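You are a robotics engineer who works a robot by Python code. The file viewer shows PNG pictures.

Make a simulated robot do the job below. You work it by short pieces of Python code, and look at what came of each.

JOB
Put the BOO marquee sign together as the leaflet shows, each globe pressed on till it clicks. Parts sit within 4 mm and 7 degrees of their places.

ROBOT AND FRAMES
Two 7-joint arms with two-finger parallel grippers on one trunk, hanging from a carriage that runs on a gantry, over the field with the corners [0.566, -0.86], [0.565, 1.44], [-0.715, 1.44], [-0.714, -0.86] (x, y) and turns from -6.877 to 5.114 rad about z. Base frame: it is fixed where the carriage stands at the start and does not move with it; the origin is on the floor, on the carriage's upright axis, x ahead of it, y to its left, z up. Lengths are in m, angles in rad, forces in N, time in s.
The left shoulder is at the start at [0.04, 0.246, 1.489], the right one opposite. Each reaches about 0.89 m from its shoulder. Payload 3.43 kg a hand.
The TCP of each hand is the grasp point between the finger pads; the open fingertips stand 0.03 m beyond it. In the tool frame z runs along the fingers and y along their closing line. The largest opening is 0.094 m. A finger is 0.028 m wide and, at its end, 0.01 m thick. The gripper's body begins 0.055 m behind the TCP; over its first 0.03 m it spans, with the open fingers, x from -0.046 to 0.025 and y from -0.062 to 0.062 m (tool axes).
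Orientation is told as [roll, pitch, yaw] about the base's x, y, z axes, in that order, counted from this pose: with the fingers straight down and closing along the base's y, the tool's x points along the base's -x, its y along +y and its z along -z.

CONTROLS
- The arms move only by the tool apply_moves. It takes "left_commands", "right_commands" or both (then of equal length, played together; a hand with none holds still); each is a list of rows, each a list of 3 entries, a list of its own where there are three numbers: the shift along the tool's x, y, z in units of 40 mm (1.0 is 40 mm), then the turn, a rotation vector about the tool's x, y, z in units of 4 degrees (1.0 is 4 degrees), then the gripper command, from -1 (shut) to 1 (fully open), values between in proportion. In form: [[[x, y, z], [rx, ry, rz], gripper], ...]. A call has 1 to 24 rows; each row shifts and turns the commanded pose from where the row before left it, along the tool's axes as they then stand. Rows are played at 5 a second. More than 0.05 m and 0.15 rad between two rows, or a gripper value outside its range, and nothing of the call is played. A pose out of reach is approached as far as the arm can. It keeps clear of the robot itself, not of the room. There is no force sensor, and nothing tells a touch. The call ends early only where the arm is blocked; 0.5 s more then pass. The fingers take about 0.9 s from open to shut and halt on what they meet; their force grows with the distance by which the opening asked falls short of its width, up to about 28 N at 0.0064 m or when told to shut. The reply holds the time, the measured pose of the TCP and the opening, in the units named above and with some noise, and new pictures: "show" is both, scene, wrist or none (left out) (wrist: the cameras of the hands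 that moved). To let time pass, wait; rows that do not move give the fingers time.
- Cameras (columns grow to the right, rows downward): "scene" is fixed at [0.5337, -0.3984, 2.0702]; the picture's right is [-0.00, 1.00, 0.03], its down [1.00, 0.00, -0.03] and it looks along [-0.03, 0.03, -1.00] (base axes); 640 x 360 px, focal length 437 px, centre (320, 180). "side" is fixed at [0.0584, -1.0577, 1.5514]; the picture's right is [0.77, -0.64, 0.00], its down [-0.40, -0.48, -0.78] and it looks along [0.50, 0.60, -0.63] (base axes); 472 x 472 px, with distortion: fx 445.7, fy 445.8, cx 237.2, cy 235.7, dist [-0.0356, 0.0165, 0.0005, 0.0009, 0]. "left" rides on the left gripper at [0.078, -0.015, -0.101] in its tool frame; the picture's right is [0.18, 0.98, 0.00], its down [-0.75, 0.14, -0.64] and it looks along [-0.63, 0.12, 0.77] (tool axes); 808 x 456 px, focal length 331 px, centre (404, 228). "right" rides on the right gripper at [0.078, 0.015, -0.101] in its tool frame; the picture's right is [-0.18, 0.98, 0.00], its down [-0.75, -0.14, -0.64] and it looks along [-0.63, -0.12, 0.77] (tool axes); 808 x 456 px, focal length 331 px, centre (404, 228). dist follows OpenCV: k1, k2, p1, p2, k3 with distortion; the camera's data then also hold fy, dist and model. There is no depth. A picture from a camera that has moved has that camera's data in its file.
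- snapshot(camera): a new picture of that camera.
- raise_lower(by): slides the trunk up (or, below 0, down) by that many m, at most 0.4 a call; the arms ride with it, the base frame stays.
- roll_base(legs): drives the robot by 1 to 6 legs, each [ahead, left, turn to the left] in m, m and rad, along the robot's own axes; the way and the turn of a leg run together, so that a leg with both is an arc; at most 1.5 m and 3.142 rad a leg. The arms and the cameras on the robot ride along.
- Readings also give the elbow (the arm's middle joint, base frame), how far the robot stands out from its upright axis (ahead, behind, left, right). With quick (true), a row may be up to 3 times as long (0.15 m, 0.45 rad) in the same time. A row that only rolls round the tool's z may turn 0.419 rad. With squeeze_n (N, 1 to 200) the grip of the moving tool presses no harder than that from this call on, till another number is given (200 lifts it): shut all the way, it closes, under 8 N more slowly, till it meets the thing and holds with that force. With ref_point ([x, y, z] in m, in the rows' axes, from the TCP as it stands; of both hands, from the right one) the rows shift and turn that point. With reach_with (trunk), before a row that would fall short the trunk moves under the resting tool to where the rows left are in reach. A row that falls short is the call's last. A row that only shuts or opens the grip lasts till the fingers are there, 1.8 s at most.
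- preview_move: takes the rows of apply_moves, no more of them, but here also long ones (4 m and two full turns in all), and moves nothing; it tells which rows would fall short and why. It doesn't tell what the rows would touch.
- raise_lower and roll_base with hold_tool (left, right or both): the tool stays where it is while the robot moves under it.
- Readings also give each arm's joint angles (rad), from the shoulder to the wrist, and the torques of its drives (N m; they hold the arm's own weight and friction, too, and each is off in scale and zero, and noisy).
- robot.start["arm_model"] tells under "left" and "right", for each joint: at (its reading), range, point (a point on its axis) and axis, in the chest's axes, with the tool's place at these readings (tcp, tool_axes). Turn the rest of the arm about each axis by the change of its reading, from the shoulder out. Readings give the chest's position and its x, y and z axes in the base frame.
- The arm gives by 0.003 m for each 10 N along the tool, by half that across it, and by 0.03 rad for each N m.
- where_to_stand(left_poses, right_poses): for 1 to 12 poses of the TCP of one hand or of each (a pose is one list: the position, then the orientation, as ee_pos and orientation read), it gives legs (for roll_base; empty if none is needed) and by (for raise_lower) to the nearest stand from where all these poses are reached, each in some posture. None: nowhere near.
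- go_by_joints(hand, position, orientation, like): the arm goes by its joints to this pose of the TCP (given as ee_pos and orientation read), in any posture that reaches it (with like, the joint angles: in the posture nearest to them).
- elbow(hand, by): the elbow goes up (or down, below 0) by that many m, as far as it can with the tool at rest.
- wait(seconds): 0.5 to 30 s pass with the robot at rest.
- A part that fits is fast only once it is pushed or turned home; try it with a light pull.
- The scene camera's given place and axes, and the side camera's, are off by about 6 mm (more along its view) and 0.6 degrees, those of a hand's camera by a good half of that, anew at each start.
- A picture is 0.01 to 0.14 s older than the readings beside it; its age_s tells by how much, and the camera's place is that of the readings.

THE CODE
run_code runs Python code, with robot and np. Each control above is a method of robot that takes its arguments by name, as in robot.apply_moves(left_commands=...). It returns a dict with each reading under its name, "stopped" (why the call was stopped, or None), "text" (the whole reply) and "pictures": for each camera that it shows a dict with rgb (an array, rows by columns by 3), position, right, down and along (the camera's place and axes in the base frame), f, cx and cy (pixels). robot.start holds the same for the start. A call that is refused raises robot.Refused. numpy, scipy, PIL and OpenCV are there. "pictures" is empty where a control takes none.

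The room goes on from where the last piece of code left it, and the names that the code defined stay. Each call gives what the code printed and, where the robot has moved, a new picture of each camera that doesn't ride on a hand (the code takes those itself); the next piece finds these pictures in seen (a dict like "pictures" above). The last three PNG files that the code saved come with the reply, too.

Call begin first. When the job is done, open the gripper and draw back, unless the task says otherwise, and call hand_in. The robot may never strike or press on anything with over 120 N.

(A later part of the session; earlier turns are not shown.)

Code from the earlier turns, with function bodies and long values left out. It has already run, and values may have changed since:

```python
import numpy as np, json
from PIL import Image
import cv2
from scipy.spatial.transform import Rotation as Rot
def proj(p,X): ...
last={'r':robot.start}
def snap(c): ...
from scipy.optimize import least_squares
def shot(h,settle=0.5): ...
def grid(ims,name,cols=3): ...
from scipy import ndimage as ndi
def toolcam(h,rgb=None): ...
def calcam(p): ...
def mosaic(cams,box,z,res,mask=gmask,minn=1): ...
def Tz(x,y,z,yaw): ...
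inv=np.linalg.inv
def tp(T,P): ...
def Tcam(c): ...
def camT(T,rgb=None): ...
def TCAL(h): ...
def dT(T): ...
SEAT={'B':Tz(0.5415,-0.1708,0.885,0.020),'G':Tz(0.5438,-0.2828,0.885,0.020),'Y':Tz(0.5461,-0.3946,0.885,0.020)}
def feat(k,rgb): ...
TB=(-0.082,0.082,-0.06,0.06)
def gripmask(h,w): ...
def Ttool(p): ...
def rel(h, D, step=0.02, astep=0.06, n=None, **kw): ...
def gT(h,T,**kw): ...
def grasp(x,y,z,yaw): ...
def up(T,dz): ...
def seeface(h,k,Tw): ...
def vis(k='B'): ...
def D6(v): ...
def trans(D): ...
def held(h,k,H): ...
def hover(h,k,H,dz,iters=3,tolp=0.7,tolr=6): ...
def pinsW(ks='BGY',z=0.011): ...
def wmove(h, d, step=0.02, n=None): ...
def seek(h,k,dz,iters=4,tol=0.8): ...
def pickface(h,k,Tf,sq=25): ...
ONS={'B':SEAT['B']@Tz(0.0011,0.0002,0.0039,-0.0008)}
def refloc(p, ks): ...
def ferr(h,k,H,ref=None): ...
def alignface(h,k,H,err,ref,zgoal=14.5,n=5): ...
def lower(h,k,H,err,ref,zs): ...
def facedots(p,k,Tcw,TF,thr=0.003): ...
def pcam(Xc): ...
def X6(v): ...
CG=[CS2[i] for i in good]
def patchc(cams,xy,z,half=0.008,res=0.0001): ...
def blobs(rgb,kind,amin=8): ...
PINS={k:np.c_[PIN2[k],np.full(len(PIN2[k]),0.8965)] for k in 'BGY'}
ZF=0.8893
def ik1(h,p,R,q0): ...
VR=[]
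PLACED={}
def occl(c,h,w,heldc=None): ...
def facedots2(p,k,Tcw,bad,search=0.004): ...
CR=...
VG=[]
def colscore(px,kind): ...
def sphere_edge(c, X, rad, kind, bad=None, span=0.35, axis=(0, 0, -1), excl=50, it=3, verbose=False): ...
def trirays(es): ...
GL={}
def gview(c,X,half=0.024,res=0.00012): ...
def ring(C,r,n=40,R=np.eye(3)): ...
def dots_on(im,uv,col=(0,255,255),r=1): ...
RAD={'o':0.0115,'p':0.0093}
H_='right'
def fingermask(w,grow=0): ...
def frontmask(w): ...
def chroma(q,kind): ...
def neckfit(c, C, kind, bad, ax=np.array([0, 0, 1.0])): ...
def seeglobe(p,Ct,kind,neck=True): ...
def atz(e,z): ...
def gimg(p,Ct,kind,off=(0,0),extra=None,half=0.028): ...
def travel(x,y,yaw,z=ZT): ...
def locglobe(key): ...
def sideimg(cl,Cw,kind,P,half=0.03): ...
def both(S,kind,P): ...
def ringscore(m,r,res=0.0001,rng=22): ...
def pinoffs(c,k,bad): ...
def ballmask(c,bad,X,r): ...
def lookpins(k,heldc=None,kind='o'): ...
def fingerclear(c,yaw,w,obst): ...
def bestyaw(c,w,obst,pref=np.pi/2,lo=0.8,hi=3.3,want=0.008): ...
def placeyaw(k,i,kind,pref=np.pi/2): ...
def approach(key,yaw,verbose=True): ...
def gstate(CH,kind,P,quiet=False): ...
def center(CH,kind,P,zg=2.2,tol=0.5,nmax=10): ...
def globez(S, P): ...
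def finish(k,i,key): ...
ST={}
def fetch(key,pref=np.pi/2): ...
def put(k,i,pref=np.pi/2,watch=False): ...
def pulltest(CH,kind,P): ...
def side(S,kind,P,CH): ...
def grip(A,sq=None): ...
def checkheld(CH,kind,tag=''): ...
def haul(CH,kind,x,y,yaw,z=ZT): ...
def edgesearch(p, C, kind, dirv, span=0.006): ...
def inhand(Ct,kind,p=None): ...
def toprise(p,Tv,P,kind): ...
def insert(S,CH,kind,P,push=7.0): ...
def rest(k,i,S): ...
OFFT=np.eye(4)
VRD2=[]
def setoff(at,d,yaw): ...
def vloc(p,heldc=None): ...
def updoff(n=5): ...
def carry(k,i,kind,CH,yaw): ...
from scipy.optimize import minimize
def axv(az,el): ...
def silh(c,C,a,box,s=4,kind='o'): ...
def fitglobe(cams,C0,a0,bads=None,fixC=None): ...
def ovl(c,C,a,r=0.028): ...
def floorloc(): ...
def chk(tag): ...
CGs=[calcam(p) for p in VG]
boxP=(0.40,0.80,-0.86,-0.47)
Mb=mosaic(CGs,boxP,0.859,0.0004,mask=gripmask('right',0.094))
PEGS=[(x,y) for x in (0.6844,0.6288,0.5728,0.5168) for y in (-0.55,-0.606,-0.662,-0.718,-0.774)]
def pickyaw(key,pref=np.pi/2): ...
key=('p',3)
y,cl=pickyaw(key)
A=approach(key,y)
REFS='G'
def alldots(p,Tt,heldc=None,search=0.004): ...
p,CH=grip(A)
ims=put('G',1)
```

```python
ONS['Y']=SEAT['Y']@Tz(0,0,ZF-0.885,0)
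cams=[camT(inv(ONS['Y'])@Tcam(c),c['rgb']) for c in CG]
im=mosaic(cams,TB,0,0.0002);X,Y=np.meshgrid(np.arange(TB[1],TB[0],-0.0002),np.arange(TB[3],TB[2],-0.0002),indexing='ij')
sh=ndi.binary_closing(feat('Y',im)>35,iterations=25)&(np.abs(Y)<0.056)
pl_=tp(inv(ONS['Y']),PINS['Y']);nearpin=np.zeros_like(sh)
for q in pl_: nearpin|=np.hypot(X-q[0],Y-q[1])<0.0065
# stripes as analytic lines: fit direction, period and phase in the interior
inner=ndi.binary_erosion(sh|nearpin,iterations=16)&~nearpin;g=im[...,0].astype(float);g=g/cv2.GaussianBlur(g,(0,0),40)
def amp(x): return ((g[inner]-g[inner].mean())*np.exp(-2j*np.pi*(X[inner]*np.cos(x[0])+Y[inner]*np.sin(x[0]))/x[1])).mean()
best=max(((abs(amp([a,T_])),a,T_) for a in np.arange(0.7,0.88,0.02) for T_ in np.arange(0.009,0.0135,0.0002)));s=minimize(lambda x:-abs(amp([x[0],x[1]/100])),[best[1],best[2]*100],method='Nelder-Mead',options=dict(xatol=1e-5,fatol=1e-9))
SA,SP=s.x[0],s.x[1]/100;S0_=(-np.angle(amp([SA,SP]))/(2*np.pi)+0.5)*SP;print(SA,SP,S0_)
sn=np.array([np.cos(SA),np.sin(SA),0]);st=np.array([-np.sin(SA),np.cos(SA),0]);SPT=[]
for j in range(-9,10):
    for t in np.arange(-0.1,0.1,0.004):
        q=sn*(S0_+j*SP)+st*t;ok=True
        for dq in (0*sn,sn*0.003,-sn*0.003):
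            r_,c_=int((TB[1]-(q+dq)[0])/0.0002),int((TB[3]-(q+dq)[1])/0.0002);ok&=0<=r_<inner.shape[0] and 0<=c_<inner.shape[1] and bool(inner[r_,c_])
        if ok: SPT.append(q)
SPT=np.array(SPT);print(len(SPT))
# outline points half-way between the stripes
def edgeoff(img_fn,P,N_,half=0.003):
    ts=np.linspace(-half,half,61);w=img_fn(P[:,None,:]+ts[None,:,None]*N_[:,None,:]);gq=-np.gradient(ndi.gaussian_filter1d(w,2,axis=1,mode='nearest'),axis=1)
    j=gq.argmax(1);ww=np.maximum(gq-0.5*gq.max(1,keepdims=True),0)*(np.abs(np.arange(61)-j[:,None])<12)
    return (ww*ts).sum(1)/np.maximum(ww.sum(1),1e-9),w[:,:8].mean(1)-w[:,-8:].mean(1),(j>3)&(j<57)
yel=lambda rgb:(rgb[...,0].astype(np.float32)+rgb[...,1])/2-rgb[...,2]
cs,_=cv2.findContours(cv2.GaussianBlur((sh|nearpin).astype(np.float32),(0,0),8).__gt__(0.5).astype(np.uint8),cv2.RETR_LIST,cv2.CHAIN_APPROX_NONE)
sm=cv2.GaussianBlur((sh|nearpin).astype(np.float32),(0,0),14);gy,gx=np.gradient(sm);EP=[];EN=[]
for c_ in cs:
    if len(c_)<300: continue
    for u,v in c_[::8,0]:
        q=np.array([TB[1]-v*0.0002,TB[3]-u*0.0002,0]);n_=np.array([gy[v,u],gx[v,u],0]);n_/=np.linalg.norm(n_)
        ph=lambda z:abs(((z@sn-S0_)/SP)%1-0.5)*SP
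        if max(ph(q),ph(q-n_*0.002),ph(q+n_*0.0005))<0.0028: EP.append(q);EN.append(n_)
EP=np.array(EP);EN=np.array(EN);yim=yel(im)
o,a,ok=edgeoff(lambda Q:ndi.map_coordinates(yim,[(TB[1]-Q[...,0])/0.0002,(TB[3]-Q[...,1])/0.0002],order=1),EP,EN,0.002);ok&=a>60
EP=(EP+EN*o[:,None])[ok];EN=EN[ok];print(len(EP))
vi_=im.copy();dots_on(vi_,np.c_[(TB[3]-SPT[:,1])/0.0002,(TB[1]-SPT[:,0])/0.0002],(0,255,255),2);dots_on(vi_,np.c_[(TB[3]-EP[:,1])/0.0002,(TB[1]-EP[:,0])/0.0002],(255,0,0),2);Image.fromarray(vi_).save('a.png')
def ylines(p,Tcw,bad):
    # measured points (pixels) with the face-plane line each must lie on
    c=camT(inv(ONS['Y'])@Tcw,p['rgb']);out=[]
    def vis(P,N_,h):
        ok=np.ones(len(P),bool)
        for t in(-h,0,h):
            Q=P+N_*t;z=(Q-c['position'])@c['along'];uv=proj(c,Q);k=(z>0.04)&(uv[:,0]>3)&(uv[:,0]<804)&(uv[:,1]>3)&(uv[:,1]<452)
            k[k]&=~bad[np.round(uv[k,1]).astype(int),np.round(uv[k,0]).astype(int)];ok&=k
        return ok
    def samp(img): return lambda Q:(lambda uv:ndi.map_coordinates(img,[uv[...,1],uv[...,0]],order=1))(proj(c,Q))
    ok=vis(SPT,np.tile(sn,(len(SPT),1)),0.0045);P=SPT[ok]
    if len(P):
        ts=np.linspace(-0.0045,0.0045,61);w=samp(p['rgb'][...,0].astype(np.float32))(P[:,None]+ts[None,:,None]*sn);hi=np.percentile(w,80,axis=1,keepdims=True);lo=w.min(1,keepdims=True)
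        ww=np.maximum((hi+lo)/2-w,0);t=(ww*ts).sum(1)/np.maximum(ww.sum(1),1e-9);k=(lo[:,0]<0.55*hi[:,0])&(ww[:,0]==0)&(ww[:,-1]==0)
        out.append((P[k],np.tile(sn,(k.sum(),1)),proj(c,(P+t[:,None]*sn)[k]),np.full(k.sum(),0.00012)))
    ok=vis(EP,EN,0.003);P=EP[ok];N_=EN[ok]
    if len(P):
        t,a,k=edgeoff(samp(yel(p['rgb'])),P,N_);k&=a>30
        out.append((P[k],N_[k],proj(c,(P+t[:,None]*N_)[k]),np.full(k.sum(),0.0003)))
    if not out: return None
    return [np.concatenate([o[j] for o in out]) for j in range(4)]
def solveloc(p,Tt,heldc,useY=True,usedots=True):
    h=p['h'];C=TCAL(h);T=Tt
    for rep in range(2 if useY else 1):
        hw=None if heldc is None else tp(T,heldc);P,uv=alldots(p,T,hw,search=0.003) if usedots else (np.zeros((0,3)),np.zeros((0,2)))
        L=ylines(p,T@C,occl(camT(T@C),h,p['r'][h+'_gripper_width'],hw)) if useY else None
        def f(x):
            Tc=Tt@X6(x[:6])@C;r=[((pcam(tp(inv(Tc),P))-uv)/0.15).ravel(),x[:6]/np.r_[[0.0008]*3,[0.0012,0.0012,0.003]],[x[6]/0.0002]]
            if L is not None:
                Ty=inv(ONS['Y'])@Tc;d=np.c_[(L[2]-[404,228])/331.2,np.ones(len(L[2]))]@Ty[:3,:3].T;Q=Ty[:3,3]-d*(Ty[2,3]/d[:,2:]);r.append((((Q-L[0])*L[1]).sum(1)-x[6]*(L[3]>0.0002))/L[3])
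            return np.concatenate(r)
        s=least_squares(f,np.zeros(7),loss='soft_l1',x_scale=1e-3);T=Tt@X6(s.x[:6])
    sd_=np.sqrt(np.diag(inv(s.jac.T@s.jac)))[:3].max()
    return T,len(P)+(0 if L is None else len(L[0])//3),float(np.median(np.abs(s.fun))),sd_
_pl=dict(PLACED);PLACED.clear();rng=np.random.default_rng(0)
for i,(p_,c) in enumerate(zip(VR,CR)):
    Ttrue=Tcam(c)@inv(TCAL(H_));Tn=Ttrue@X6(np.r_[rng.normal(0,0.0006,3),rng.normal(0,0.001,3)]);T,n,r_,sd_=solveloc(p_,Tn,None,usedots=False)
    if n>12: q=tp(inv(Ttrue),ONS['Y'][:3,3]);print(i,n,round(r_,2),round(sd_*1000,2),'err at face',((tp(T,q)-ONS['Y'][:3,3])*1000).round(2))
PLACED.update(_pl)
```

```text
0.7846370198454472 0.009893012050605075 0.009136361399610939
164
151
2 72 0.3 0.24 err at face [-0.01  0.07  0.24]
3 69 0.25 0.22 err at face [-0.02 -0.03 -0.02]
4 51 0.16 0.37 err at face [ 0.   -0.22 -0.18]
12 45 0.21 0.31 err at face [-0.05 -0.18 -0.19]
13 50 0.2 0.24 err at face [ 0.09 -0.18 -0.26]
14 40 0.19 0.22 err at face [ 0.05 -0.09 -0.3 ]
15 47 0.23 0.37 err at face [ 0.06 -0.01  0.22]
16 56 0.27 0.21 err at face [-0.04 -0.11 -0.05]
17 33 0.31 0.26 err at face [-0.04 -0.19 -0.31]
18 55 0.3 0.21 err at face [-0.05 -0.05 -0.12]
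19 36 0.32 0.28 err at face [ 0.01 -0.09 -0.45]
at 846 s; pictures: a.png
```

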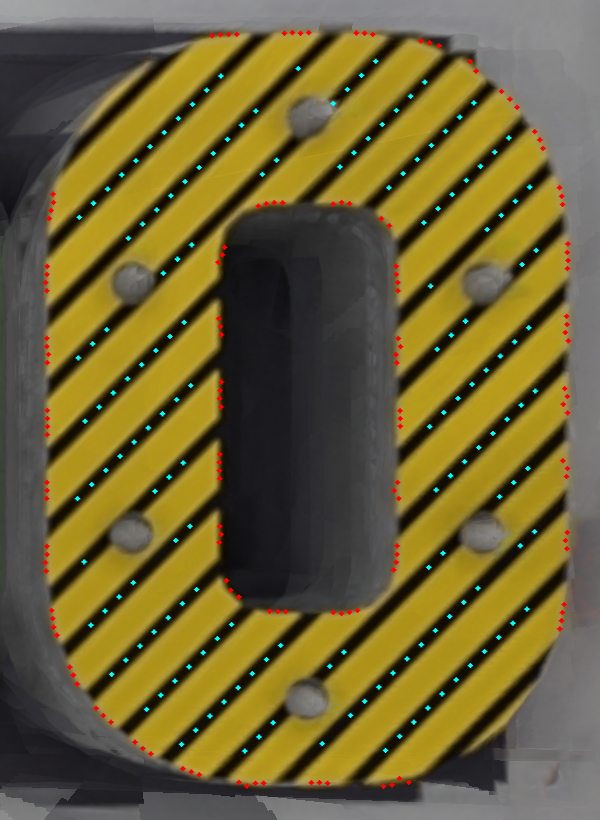

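```python
def vloc(p,heldc=None):
    Tr=Ttool(p);Tv,n,r_,sd_=solveloc(p,OFFT@Tr,heldc)
    if n>15 and p['h']==H_: VRD2.append(np.r_[Tr[:3,3],Tv[:3,3]-Tr[:3,3],Rot.from_matrix(Tv[:3,:3]@Tr[:3,:3].T).as_rotvec()])
    return Tv,n,r_,Tr
def batch(jobs):
    allims=[]
    try:
        for key,k,i in jobs:
            fetch(key);allims+=put(k,i);updoff()
    finally:
        if allims: grid(allims,'a.png',3)
batch([(('p',0),'G',3),(('p',6),'G',0)])
```

```text
pick ('p', 0) [ 0.57  -0.533  0.872] yaw 1.55 clear 0.0617
 globe in tool [ 0.    0.85 19.71] by size [-0.66  0.73 20.82] 43 0.17 tries 5
 gripped [ 0.1   0.35 19.71] lifted [[0.1, 0.35, 19.69], [0.1, 0.35, 19.69], [0.1, 0.35, 19.69]] 21.8 0.0191 [0.0191, 0.0191, 0.0191]
place G 3 yaw 1.55 clear 0.0169 CH [ 0.07  0.35 19.69]
Traceback (most recent call last):
  File "code61", line 109, in put
    P,S=carry(k,i,kind,CH,y);ST.update(P=P,S=S);ims=[gimg(S['p'],CH,kind,extra=tp(inv(S['Tv']),P))]
        ~~~~~^^^^^^^^^^^^^^^
  File "code71", line 16, in carry
    P=PINS[k][i].copy();Pr=tp(inv(OFFT),P);haul(CH,kind,Pr[0],Pr[1],yaw)
                                           ~~~~^^^^^^^^^^^^^^^^^^^^^^^^^
  File "code68", line 34, in haul
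    log.append(checkheld(CH,kind,str(q)))
               ~~~~~~~~~^^^^^^^^^^^^^^^^
  File "code68", line 17, in checkheld
    if C is None or abs(w-ST['w'])>0.001 or np.abs(C-CH)[:2].max()>0.0016: raise RuntimeError('hold changed at %s: w %.4f C %s'%(tag,w,C))
                                                                           ^^^^^^^^^^^^^^^^^^^^^^^^^^^^^^^^^^^^^^^^^^^^^^^^^^^^^^^^^^^^^^^
RuntimeError: hold changed at [ 0.55   -0.2872]: w 0.0191 C None
at 867 s; pictures: scene, side
```

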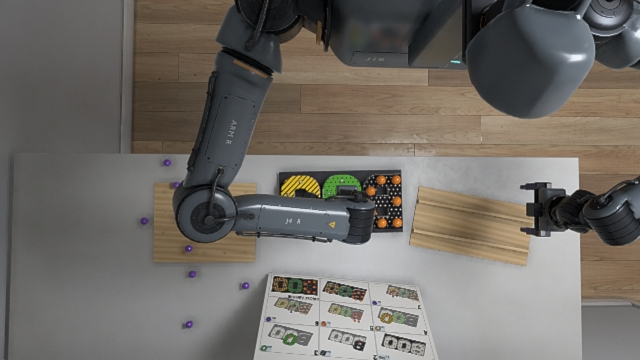

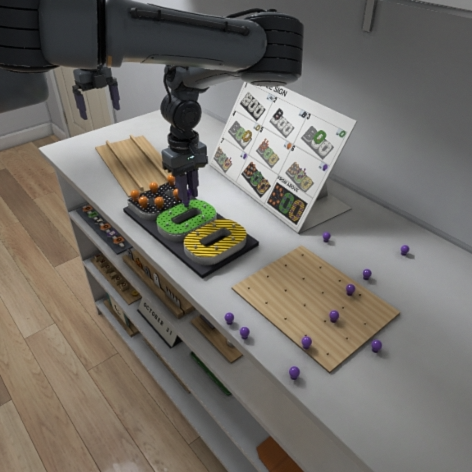

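```python
CH=ST['CH'];grid([gimg(q,CH,'p') for q in ST['trail']],'a.png',4);print([edgesearch(q,CH,'p',[1,0,0],0.004) for q in ST['trail']])
```

```text
[(np.float64(-0.0003000000000000064), np.float32(20.823011)), (np.float64(-0.0006000000000000059), np.float32(26.301218)), (np.float64(0.001199999999999991), np.float32(1.4454435))]
at 867 s; pictures: a.png
```

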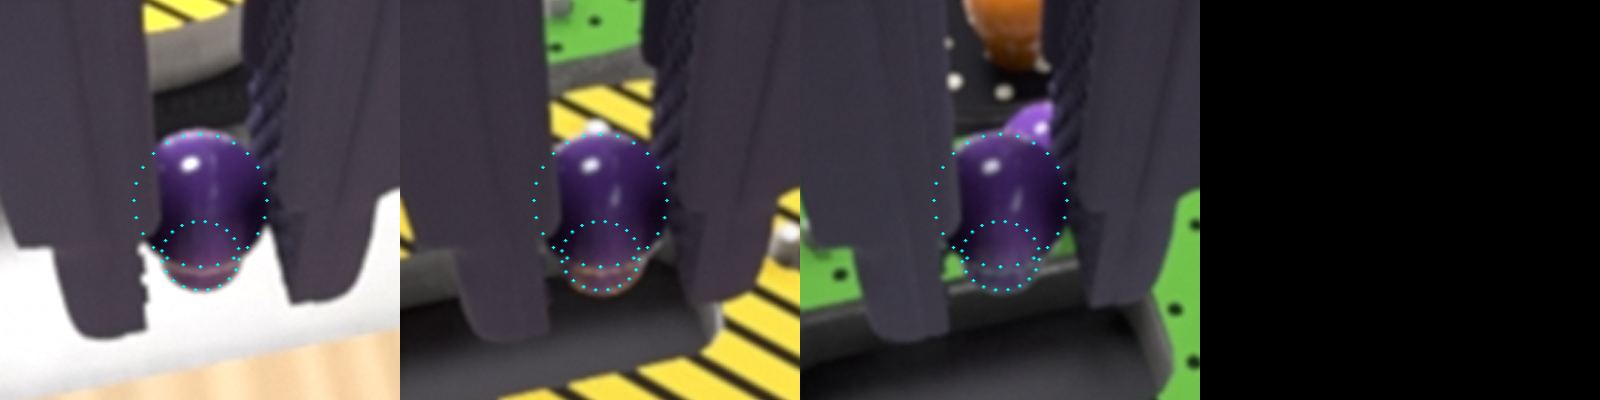

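```python
def inhand(Ct,kind,p=None):
    p=p or shot(H_);t,s_=edgesearch(p,Ct,kind,[1,0,0],0.004)
    uv=np.round(proj(toolcam(H_),Ct+[-0.002,0,0.002])).astype(int);cs=np.median(colscore(p['rgb'][uv[1]-5:uv[1]+6,uv[0]-5:uv[0]+6],kind))
    if cs<(0.35 if kind=='o' else 0.17): return p,None,None,None
    return p,Ct+[t*(s_>6),0,0],None,dict(N=round(float(s_),1))
ims=put('G',3);updoff()
fetch(('p',6));ims+=put('G',0);updoff();grid(ims,'a.png',3)
```

```text
place G 3 yaw 1.55 clear 0.0169 CH [ 0.07  0.35 19.69]
 carry [([0.0, 0.0], 0.0191), ([-0.4, 0.0], 0.0191)]
 dots 28 0.24 vis-read [ 2.53 -1.2   0.36] pins {0: ([-0.0, -0.05], 0.2), 3: ([-0.05, 0.05], 0.19), 5: ([-0.1, 0.05], 0.2)}
 centred [-0.12  0.38  3.01] tilt [-4. -0.] ref 24 tries 2
 neck-pin [ 0.06  0.34 -0.41] tilt [-3. -0.] inhand [-0.3  0. ] ref 24 0.29 tq [16.5, -1.01, 8.29, 3.87]
 neck-pin [ 0.05  0.28 -1.41] tilt [-4. -0.] inhand [-0.2  0. ] ref 24 0.29 tq [16.52, -1.54, 8.54, 3.93]
 neck-pin [ 0.53 -0.02 -3.69] tilt [-3. -3.] inhand [-0.3  0. ] ref 25 0.31 tq [17.4, -0.56, 8.91, 2.71]
 neck-pin [ 0.4  -0.17 -4.8 ] tilt [-3. -1.] inhand [-0.3  0. ] ref 25 0.32 tq [16.74, -1.31, 8.58, 3.48]
 neck-pin [ 0.45 -0.18 -7.02] tilt [-1. -1.] inhand [-0.3  0. ] ref 25 0.26 tq [12.25, -1.18, 5.22, 1.19]
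 pull: hand rose 4.0, globe above seat 0.6 -> 0.5, width 0.0193 FAST
 sign offset (vis-read) [ 2.26 -1.01  0.12 -0.48  0.44 -6.75]
pick ('p', 6) [ 0.588 -0.725  0.872] yaw 1.55 clear 0.0459
 globe in tool [-0.29  0.1  21.63] by size [ 0.05  0.17 21.04] 43 0.18 tries 1
 gripped [-0.39  0.35 21.63] lifted [[-0.39, 0.35, 21.65], [-0.29, 0.35, 21.65], [-0.29, 0.35, 21.65]] 22.4 0.0186 [0.0186, 0.0186, 0.0186]
place G 0 yaw 1.55 clear 0.0131 CH [-0.32  0.35 21.65]
 carry [([-0.0, 0.0], 0.0186), ([0.2, 0.0], 0.0186), ([-0.4, 0.0], 0.0186), ([-0.0, 0.0], 0.0186)]
 dots 34 0.2 vis-read [ 1.85 -1.64  0.01] pins {0: ([-0.1, 0.1], 0.19), 2: ([-0.1, 0.4], 0.21), 5: ([-0.0, -0.4], 0.2)}
 centred [ 0.52 -0.05  2.92] tilt [-7. -1.] ref 36 tries 3
 neck-pin [ 0.46 -0.02  0.87] tilt [-7. -1.] inhand [-0.2  0. ] ref 35 0.17 tq [18.65, -0.53, 8.81, 2.7]
 neck-pin [ 0.47 -0.13 -1.26] tilt [-7. -2.] inhand [-0.3  0. ] ref 34 0.24 tq [18.8, -0.75, 8.81, 2.74]
 neck-pin [ 0.04 -0.06 -4.65] tilt [-7. -2.] inhand [-0.2  0. ] ref 34 0.21 tq [18.81, -0.72, 8.71, 2.7]
 neck-pin [ 0.02 -0.05 -5.66] tilt [-7. -2.] inhand [-0.2  0. ] ref 34 0.24 tq [18.76, -0.66, 8.68, 2.7]
 neck-pin [-0.13  1.14 -8.04] tilt [-6. -3.] inhand [-0.3  0. ] ref 34 0.23 tq [14.6, -0.27, 5.4, 0.32]
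 pull: hand rose 3.4, globe above seat 0.6 -> 0.7, width 0.0194 FAST
 sign offset (vis-read) [ 2.11 -0.93 -0.03  1.27 -0.45 -5.92]
at 931 s; pictures: scene, side, a.png
```

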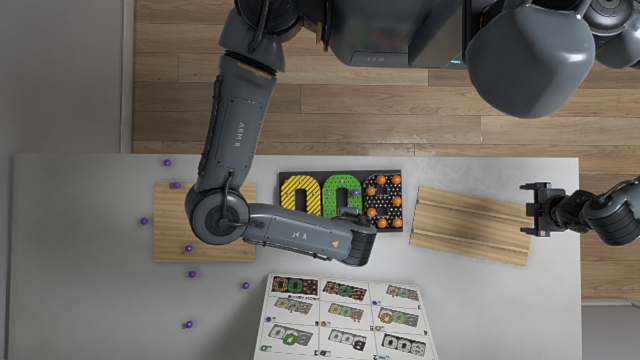

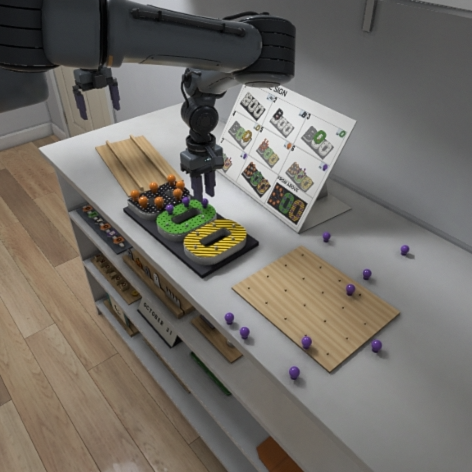

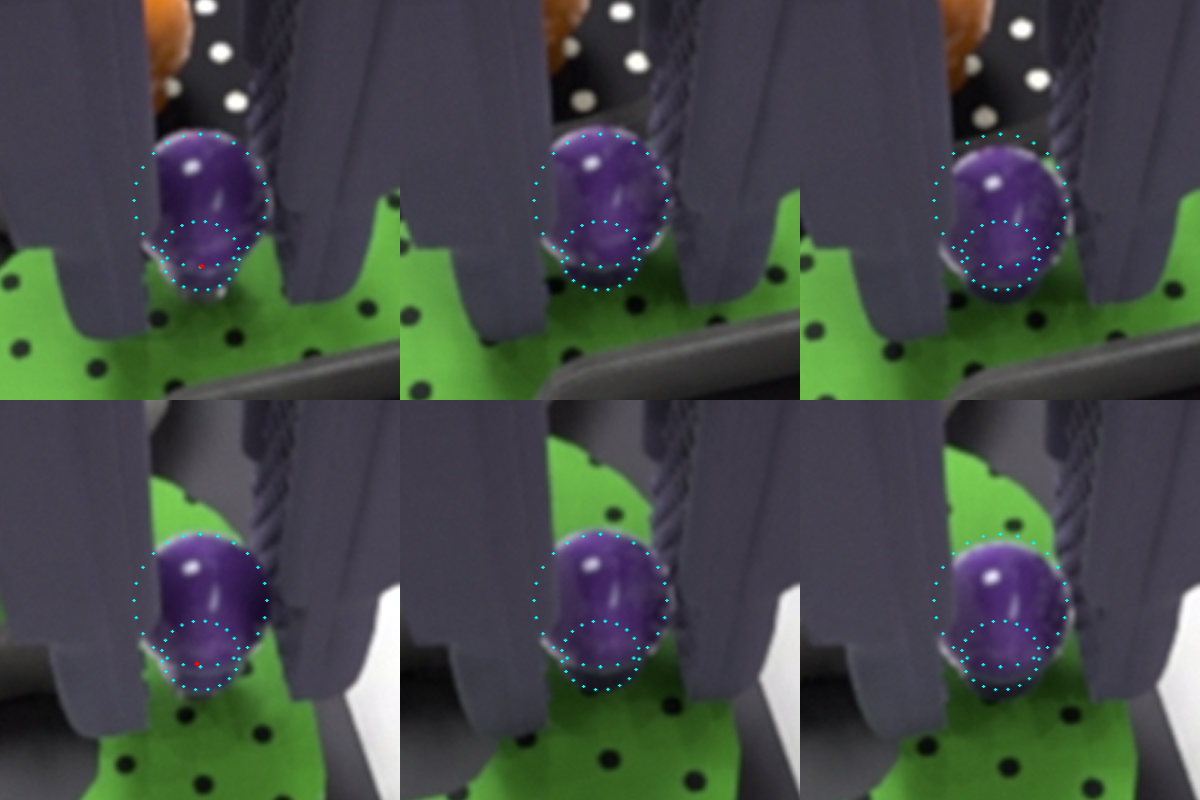

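```python
batch([(('p',7),'G',5),(('p',5),'G',2),(('p',9),'G',4)])
```

```text
pick ('p', 7) [ 0.498 -0.734  0.872] yaw 1.45 clear 0.0266
 globe in tool [ 0.77  0.14 22.08] by size [ 1.88  0.36 20.16] 45 0.16 tries 2
 gripped [ 0.47  0.35 22.08] lifted [[0.37, 0.35, 22.36], [0.37, 0.35, 22.36], [0.37, 0.35, 22.36]] 20.6 0.0185 [0.0185, 0.0185, 0.0185]
place G 5 yaw 1.55 clear 0.0142 CH [ 0.49  0.35 22.36]
 carry [([-0.0, 0.0], 0.0185), ([-0.0, 0.0], 0.0185), ([0.1, 0.0], 0.0185), ([-0.1, 0.0], 0.0185), ([-0.3, 0.0], 0.0185), ([-0.2, 0.0], 0.0185)]
 dots 42 0.2 vis-read [ 2.31 -1.24 -0.16] pins {2: ([-0.15, 0.15], 0.19), 4: ([0.05, -0.0], 0.18), 5: ([-0.0, -0.2], 0.18)}
 centred [0.27 0.22 2.57] tilt [ 2. -0.] ref 41 tries 3
 neck-pin [0.26 0.22 1.44] tilt [2. 0.] inhand [-0.2  0. ] ref 40 0.27 tq [15.5, -0.87, 7.78, 4.26]
 neck-pin [-0.08  0.22 -0.99] tilt [2. 0.] inhand [-0.2  0. ] ref 40 0.27 tq [15.52, -0.61, 7.8, 4.2]
 neck-pin [ 0.55  0.01 -3.97] tilt [ 1. -2.] inhand [-0.3  0. ] ref 41 0.3 tq [16.28, 0.22, 7.8, 3.66]
 neck-pin [ 0.2  -0.41 -5.33] tilt [-1. -1.] inhand [-0.3  0. ] ref 42 0.27 tq [15.57, 0.27, 6.95, 3.66]
 neck-pin [ 0.02  0.04 -8.23] tilt [-0. -5.] inhand [-0.5  0. ] ref 41 0.33 tq [12.6, 0.64, 4.11, 0.23]
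 pull: hand rose 3.5, globe above seat 0.3 -> 0.3, width 0.0196 FAST
 sign offset (vis-read) [ 1.68 -0.51 -0.03  1.08  1.5  -5.99]
pick ('p', 5) [ 0.67  -0.7    0.872] yaw 1.55 clear 0.0329
 globe in tool [ 0.73  0.37 21.28] by size [ 1.24  0.47 20.41] 45 0.17 tries 1
 gripped [ 0.53  0.35 21.28] lifted [[0.53, 0.35, 21.28], [0.53, 0.35, 21.28], [0.53, 0.35, 21.28]] 21.5 0.0187 [0.0187, 0.0187, 0.0187]
place G 2 yaw 1.55 clear 0.0144 CH [ 0.59  0.35 21.28]
 carry [([-0.0, 0.0], 0.0187), ([0.1, 0.0], 0.0187), ([-0.5, 0.0], 0.0187), ([-0.3, 0.0], 0.0187)]
 dots 46 0.41 vis-read [ 1.39 -1.42 -0.17] pins {2: ([-0.15, 0.1], 0.2), 4: ([-0.2, -0.05], 0.2)}
 centred [ 0.53 -0.36  2.47] tilt [-0. -1.] ref 44 tries 5
 neck-pin [ 0.6   0.15 -0.24] tilt [-0. -1.] inhand [0.1 0. ] ref 42 0.32 tq [17.84, -0.01, 8.44, 3.12]
 neck-pin [-0.41  0.14 -1.23] tilt [ 0. -1.] inhand [0.1 0. ] ref 42 0.35 tq [17.56, -0.42, 8.37, 3.15]
 neck-pin [ 0.4   0.19 -4.98] tilt [-0. -2.] inhand [-0.  0.] ref 41 0.31 tq [18.05, 0.25, 8.51, 2.66]
 neck-pin [ 0.33  0.18 -6.95] tilt [ 0. -1.] inhand [-0.2  0. ] ref 41 0.33 tq [17.54, -0.34, 8.29, 3.03]
 neck-pin [ 0.36  0.35 -8.02] tilt [ 0. -1.] inhand [-0.1  0. ] ref 41 0.3 tq [12.58, 0.02, 4.54, 0.69]
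 pull: hand rose 3.4, globe above seat 0.1 -> 0.3, width 0.0193 FAST
 sign offset (vis-read) [ 1.27 -1.14  0.05  1.14  0.31 -7.13]
pick ('p', 9) [ 0.741 -0.69   0.866] yaw 1.55 clear 0.0987
 globe in tool [ 0.19  0.44 19.61] by size [ 0.26  0.45 19.5 ] 48 0.18 tries 4
 gripped [ 0.09  0.35 19.61] lifted [[0.29, 0.35, 19.35], [0.29, 0.35, 19.35], [0.29, 0.35, 19.35]] 18.9 0.0187 [0.0187, 0.0187, 0.0187]
place G 4 yaw 1.55 clear 0.0134 CH [ 0.26  0.35 19.35]
 carry [([0.1, 0.0], 0.0187), ([-0.0, 0.0], 0.0187), ([-0.3, 0.0], 0.0187), ([0.0, 0.0], 0.0187), ([-0.4, 0.0], 0.0187)]
 dots 51 0.43 vis-read [ 1.01 -0.97 -0.73] pins {4: ([-0.1, -0.0], 0.19)}
 centred [0.11 0.32 1.2 ] tilt [-2. -1.] ref 46 tries 6
 neck-pin [-0.89  0.33 -0.81] tilt [-2. -2.] inhand [-0.2  0. ] ref 45 0.51 tq [16.38, -0.01, 7.85, 3.81]
 neck-pin [ 0.08  0.28 -2.91] tilt [-1. -2.] inhand [-0.2  0. ] ref 44 0.45 tq [16.36, 0.08, 7.99, 3.84]
 neck-pin [ 0.34 -0.08 -5.45] tilt [-1. -2.] inhand [-0.2  0. ] ref 45 0.45 tq [16.4, -0.32, 7.91, 3.93]
 neck-pin [-0.06 -0.17 -7.22] tilt [-3. -4.] inhand [-0.2  0. ] ref 45 0.43 tq [12.31, 0.54, 4.57, 0.59]
 pull: hand rose 3.9, globe above seat -0.0 -> 0.1, width 0.0197 FAST
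 sign offset (vis-read) [ 1.6  -1.08  0.31  0.81  1.02 -6.38]
at 1066 s; pictures: scene, side, a.png
```

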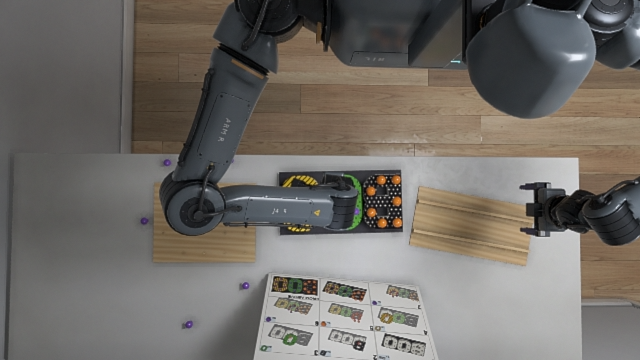

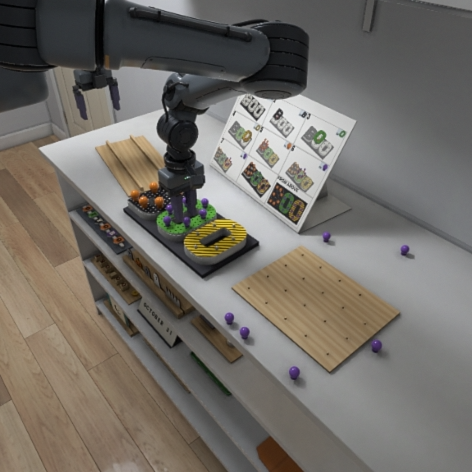

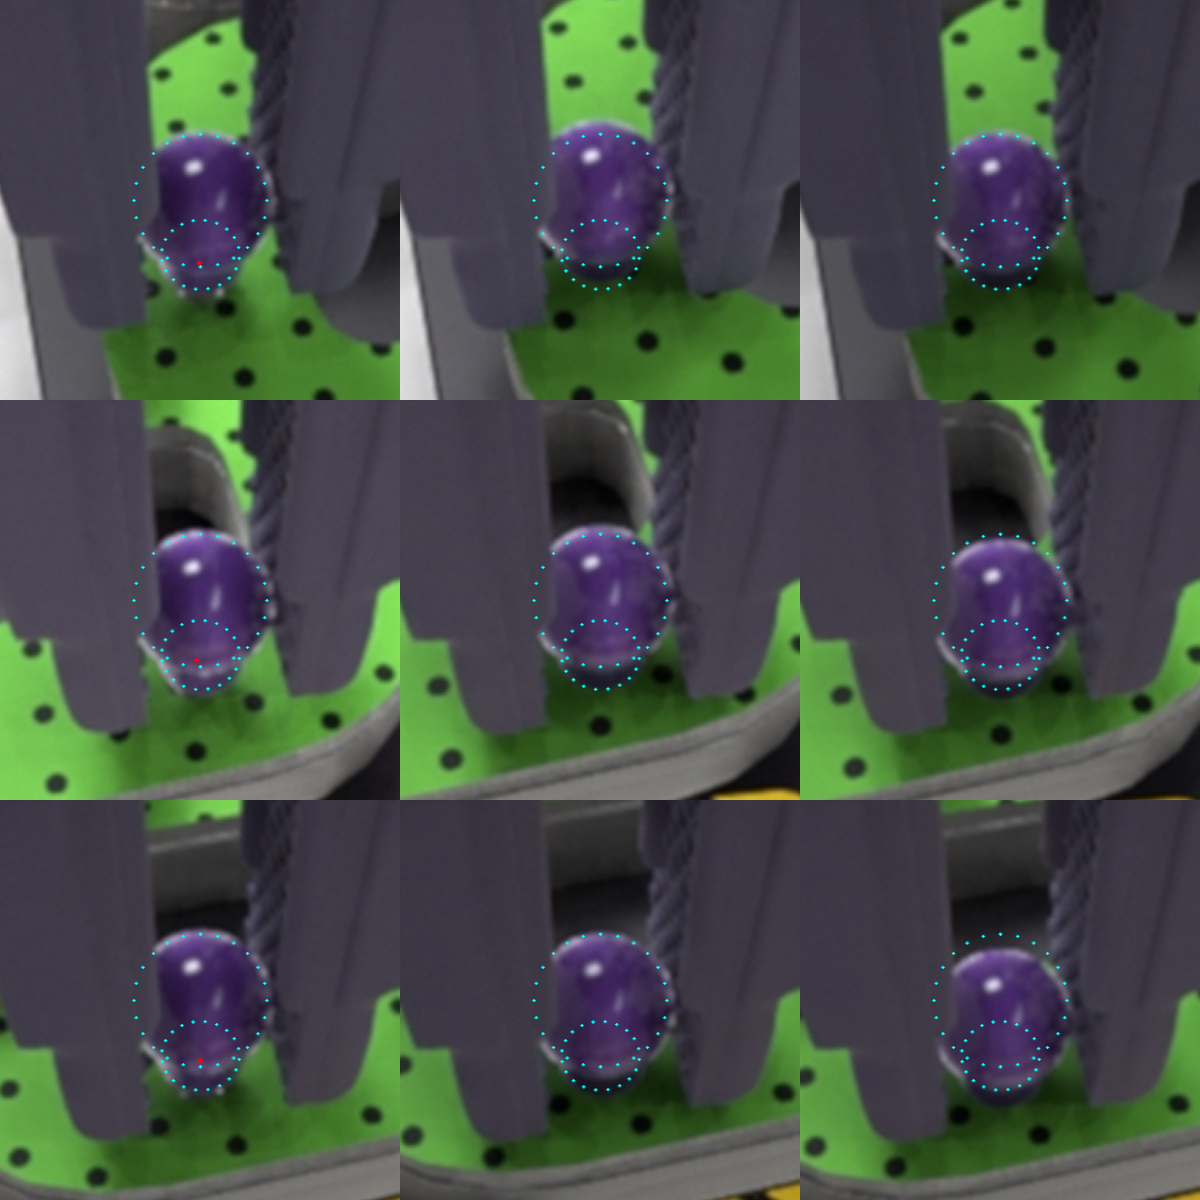

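```python
def alldots(p,Tt,heldc=None,search=0.004):
    h=p['h'];Tc=Tt@TCAL(h);bad=occl(camT(Tc),h,p['r'][h+'_gripper_width'],heldc);o=[facedots2(p,k,Tc,bad,search) for k in REFS]
    return np.vstack([a for a,b in o]),np.vstack([b for a,b in o])
batch([(('p',1),'Y',1),(('p',2),'Y',3),(('p',8),'Y',5)])
```

```text
pick ('p', 1) [ 0.428 -0.591  0.866] yaw 1.55 clear 0.028
 globe in tool [-0.65  0.5  20.67] by size [-1.68  0.31 22.39] 48 0.17 tries 2
 gripped [-0.55  0.35 20.67] lifted [[-0.45, 0.35, 20.67], [-0.45, 0.35, 20.67], [-0.45, 0.35, 20.67]] 19.4 0.0183 [0.0183, 0.0183, 0.0183]
place Y 1 yaw 1.55 clear 0.0209 CH [-0.51  0.35 20.67]
Traceback (most recent call last):
  File "code61", line 109, in put
    P,S=carry(k,i,kind,CH,y);ST.update(P=P,S=S);ims=[gimg(S['p'],CH,kind,extra=tp(inv(S['Tv']),P))]
        ~~~~~^^^^^^^^^^^^^^^
  File "code71", line 16, in carry
    P=PINS[k][i].copy();Pr=tp(inv(OFFT),P);haul(CH,kind,Pr[0],Pr[1],yaw)
                                           ~~~~^^^^^^^^^^^^^^^^^^^^^^^^^
  File "code68", line 34, in haul
    log.append(checkheld(CH,kind,str(q)))
               ~~~~~~~~~^^^^^^^^^^^^^^^^
  File "code68", line 17, in checkheld
    if C is None or abs(w-ST['w'])>0.001 or np.abs(C-CH)[:2].max()>0.0016: raise RuntimeError('hold changed at %s: w %.4f C %s'%(tag,w,C))
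                                                                           ^^^^^^^^^^^^^^^^^^^^^^^^^^^^^^^^^^^^^^^^^^^^^^^^^^^^^^^^^^^^^^^
RuntimeError: hold changed at [ 0.5692 -0.3579]: w 0.0183 C [-0.0021  0.0003  0.0207]
at 1086 s; pictures: scene, side
```

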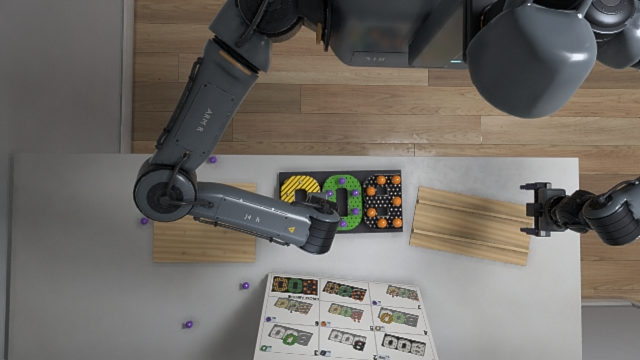

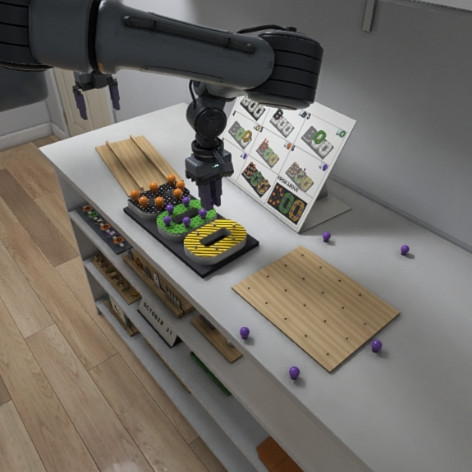

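```python
CH=ST['CH'];grid([gimg(q,CH,'p') for q in ST['trail']],'a.png',4);print([edgesearch(q,CH,'p',[1,0,0],0.004) for q in ST['trail']])
```

```text
[(np.float64(9.999999999999246e-05), np.float32(18.797497)), (np.float64(-6.938893903907228e-18), np.float32(19.690496)), (np.float64(-0.0002000000000000066), np.float32(18.109917)), (np.float64(-0.0016000000000000042), np.float32(18.6101))]
at 1086 s; pictures: a.png
```

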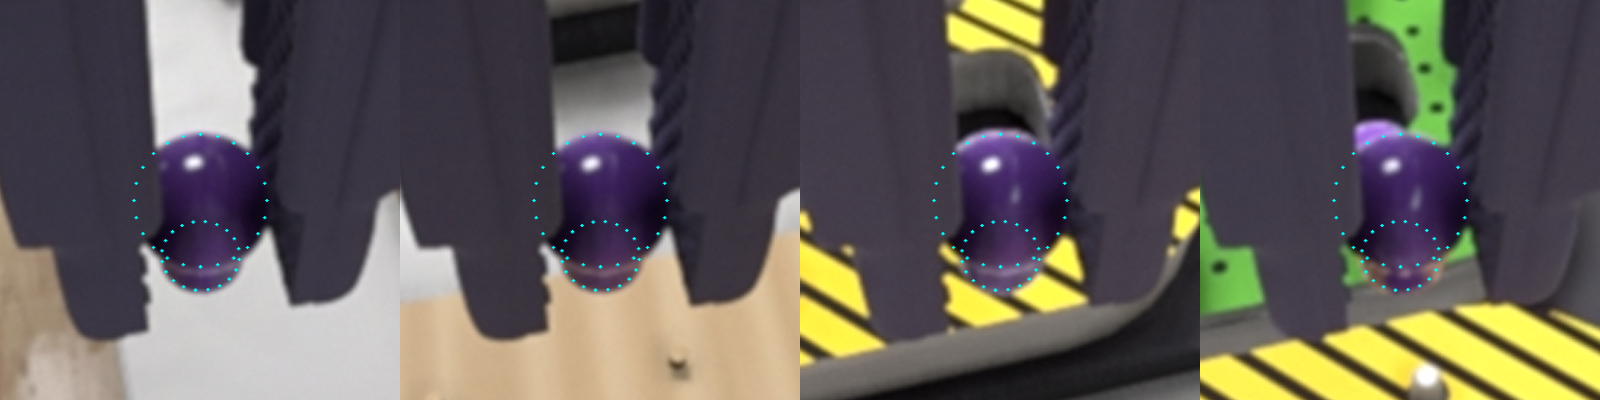

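```python
def checkheld(CH,kind,tag=''):
    p,C,Cs,e=inhand(CH,kind,dict(snap(H_),r=last['r'],h=H_));w=last['r'][H_+'_gripper_width'];ST.setdefault('trail',[]).append(p)
    if C is None or abs(w-ST['w'])>0.001 or (tag in('up','before insert') and np.abs(C-CH)[:2].max()>0.0012): raise RuntimeError('hold changed at %s: w %.4f C %s'%(tag,w,C))
    return float(((C-CH)[0]*1000).round(1)),w
ims=put('Y',1);updoff()
try:
    fetch(('p',2));ims+=put('Y',3);updoff()
    fetch(('p',8));ims+=put('Y',5);updoff()
finally: grid(ims,'a.png',3)
```

```text
place Y 1 yaw 1.55 clear 0.0209 CH [-0.51  0.35 20.67]
Traceback (most recent call last):
  File "code61", line 109, in put
    P,S=carry(k,i,kind,CH,y);ST.update(P=P,S=S);ims=[gimg(S['p'],CH,kind,extra=tp(inv(S['Tv']),P))]
        ~~~~~^^^^^^^^^^^^^^^
  File "code71", line 16, in carry
    P=PINS[k][i].copy();Pr=tp(inv(OFFT),P);haul(CH,kind,Pr[0],Pr[1],yaw)
                                           ~~~~^^^^^^^^^^^^^^^^^^^^^^^^^
  File "code68", line 21, in haul
    goto(H_,[p[0],p[1],z],step=0.02);log.append(checkheld(CH,kind,'up'))
                                                ~~~~~~~~~^^^^^^^^^^^^^^
  File "code92", line 4, in checkheld
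    if C is None or abs(w-ST['w'])>0.001 or (tag in('up','before insert') and np.abs(C-CH)[:2].max()>0.0012): raise RuntimeError('hold changed at %s: w %.4f C %s'%(tag,w,C))
                                                                                                              ^^^^^^^^^^^^^^^^^^^^^^^^^^^^^^^^^^^^^^^^^^^^^^^^^^^^^^^^^^^^^^^
RuntimeError: hold changed at up: w 0.0183 C [-0.0045  0.0003  0.0207]
at 1086 s; pictures: scene, side
```

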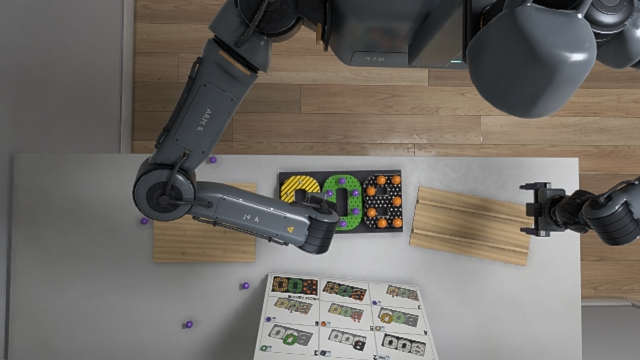

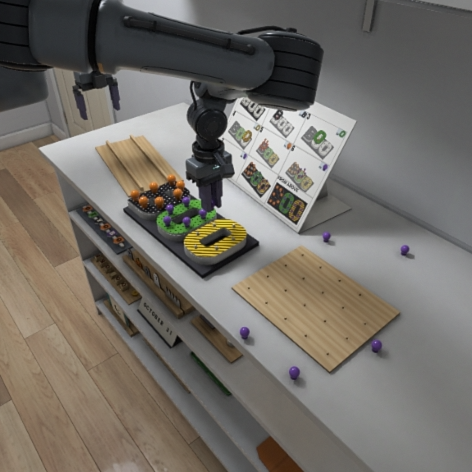

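```python
def checkheld(CH,kind,tag=''):
    p,C,Cs,e=inhand(CH,kind,dict(snap(H_),r=last['r'],h=H_));w=last['r'][H_+'_gripper_width'];ST.setdefault('trail',[]).append(p)
    if C is None or abs(w-ST['w'])>0.001 or (tag=='before insert' and np.abs(C-CH)[:2].max()>0.0012): raise RuntimeError('hold changed at %s: w %.4f C %s'%(tag,w,C))
    return float(((C-CH)[0]*1000).round(1)),w
ims=put('Y',1);updoff()
try:
    fetch(('p',2));ims+=put('Y',3);updoff()
    fetch(('p',8));ims+=put('Y',5);updoff()
finally: grid(ims,'a.png',3)
```

```text
place Y 1 yaw 1.55 clear 0.0209 CH [-0.51  0.35 20.67]
 carry [(0.9, 0.0183), (0.8, 0.0183)]
 dots 62 0.32 vis-read [ 1.39 -1.99 -0.2 ] pins {0: ([-0.0, -0.05], 0.18), 1: ([0.15, 0.05], 0.19), 3: ([0.05, -0.2], 0.21)}
 centred [ 0.02 -0.03  2.74] tilt [-8. -7.] ref 53 tries 2
 neck-pin [ 0.02 -0.01  1.7 ] tilt [-7. -7.] inhand [-0.7  0. ] ref 53 0.36 tq [16.83, 0.69, 8.51, 3.67]
 neck-pin [ 0.07  0.04 -1.72] tilt [-6. -7.] inhand [-0.6  0. ] ref 52 0.36 tq [16.82, 0.7, 8.35, 3.56]
 neck-pin [ 0.15 -0.52 -4.24] tilt [-7. -7.] inhand [-0.4  0. ] ref 53 0.34 tq [16.77, 0.6, 8.27, 3.57]
 neck-pin [ 0.24 -0.47 -5.84] tilt [-6. -7.] inhand [-0.1  0. ] ref 54 0.35 tq [16.88, 0.66, 8.26, 3.69]
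 neck-pin [ 0.1   0.08 -7.57] tilt [-10. -10.] inhand [-0.2  0. ] ref 53 0.34 tq [12.57, 2.06, 4.51, -0.18]
 pull: hand rose 3.2, globe above seat -0.1 -> -0.0, width 0.0195 FAST
 sign offset (vis-read) [ 1.42 -1.59 -0.18  4.47  2.38 -4.4 ]
pick ('p', 2) [ 0.427 -0.638  0.866] yaw 1.55 clear 0.1014
 globe in tool [-0.48  0.82 21.64] by size [-1.35  0.66 23.1 ] 46 0.18 tries 5
 gripped [-0.38  0.35 21.64] lifted [[-0.28, 0.35, 21.64], [-0.38, 0.35, 21.64], [-0.28, 0.35, 21.64]] 18.0 0.0188 [0.0188, 0.0188, 0.0188]
place Y 3 yaw 1.55 clear 0.0169 CH [-0.37  0.35 21.64]
 carry [(0.1, 0.0188), (-0.1, 0.0188), (-0.9, 0.0188), (0.0, 0.0188), (0.7, 0.0188)]
 dots 55 0.27 vis-read [ 3.31 -1.35  0.74] pins {0: ([0.2, -0.15], 0.2), 3: ([0.1, -0.25], 0.2), 5: ([0.1, -0.1], 0.21)}
 centred [ 0.17 -0.03  2.09] tilt [-3.  5.] ref 52 tries 3
 neck-pin [ 0.27 -0.05  0.44] tilt [-3.  5.] inhand [-0.7  0. ] ref 52 0.26 tq [15.23, 0.91, 7.8, 4.41]
 neck-pin [-0.21  0.47 -2.04] tilt [-2.  5.] inhand [-0.6  0. ] ref 52 0.27 tq [15.41, 1.12, 7.78, 4.43]
 neck-pin [ 0.66  0.34 -4.09] tilt [-3.  3.] inhand [-0.8  0. ] ref 52 0.26 tq [15.31, 0.87, 7.79, 4.31]
 neck-pin [ 0.51 -0.38 -7.19] tilt [-4.  4.] inhand [-0.1  0. ] ref 52 0.26 tq [15.12, 1.54, 7.58, 4.06]
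 neck-pin [ 0.17  0.22 -8.15] tilt [-0.  3.] inhand [-0.2  0. ] ref 51 0.23 tq [11.78, 0.42, 5.48, 2.68]
 pull: hand rose 3.3, globe above seat -0.5 -> -0.3, width 0.0194 FAST
 sign offset (vis-read) [ 2.86 -0.97 -0.49 -0.25 -0.02  0.89]
pick ('p', 8) [ 0.437 -0.763  0.866] yaw 1.55 clear 0.1288
 globe in tool [-0.21  0.74 20.79] by size [ 0.3   0.84 19.92] 47 0.21 tries 5
 gripped [-0.31  0.35 20.79] lifted [[-0.21, 0.35, 20.79], [-0.21, 0.35, 20.79], [-0.21, 0.35, 20.79]] 15.6 0.0181 [0.0181, 0.0181, 0.0181]
place Y 5 yaw 1.55 clear 0.0144 CH [-0.21  0.35 20.79]
 carry [(0.1, 0.0181), (-0.1, 0.0181), (0.1, 0.0181), (-0.6, 0.0181), (-0.0, 0.0181)]
 dots 68 0.37 vis-read [ 2.91 -0.57 -0.9 ] pins {0: ([-0.15, 0.1], 0.2), 2: ([-0.0, 0.25], 0.21), 4: ([-0.0, -0.1], 0.18), 5: ([-0.15, -0.0], 0.19)}
 centred [-0.35 -0.44  2.23] tilt [ 0. -2.] ref 62 tries 3
 neck-pin [-0.37 -0.33  1.2 ] tilt [ 0. -2.] inhand [-0.4  0. ] ref 62 0.3 tq [13.3, 2.34, 7.16, 4.97]
 neck-pin [ 0.27 -0.68 -0.83] tilt [ 0. -3.] inhand [-0.4  0. ] ref 62 0.3 tq [13.39, 2.49, 7.14, 4.93]
 neck-pin [ 0.25 -0.4  -3.67] tilt [ 0. -3.] inhand [-0.4  0. ] ref 62 0.29 tq [13.42, 2.28, 7.1, 4.91]
 neck-pin [ 0.27 -0.3  -5.35] tilt [ 0. -3.] inhand [-0.5  0. ] ref 62 0.29 tq [13.4, 2.26, 7.18, 5.01]
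 neck-pin [ 0.22 -0.04 -7.89] tilt [-0. -3.] inhand [-0.6  0. ] ref 63 0.34 tq [10.87, 2.59, 4.99, 2.1]
 pull: hand rose 3.5, globe above seat 0.5 -> 0.4, width 0.0197 FAST
 sign offset (vis-read) [ 3.08 -0.52 -0.06 -1.42 -1.25  1.4 ]
at 1194 s; pictures: scene, side, a.png
```

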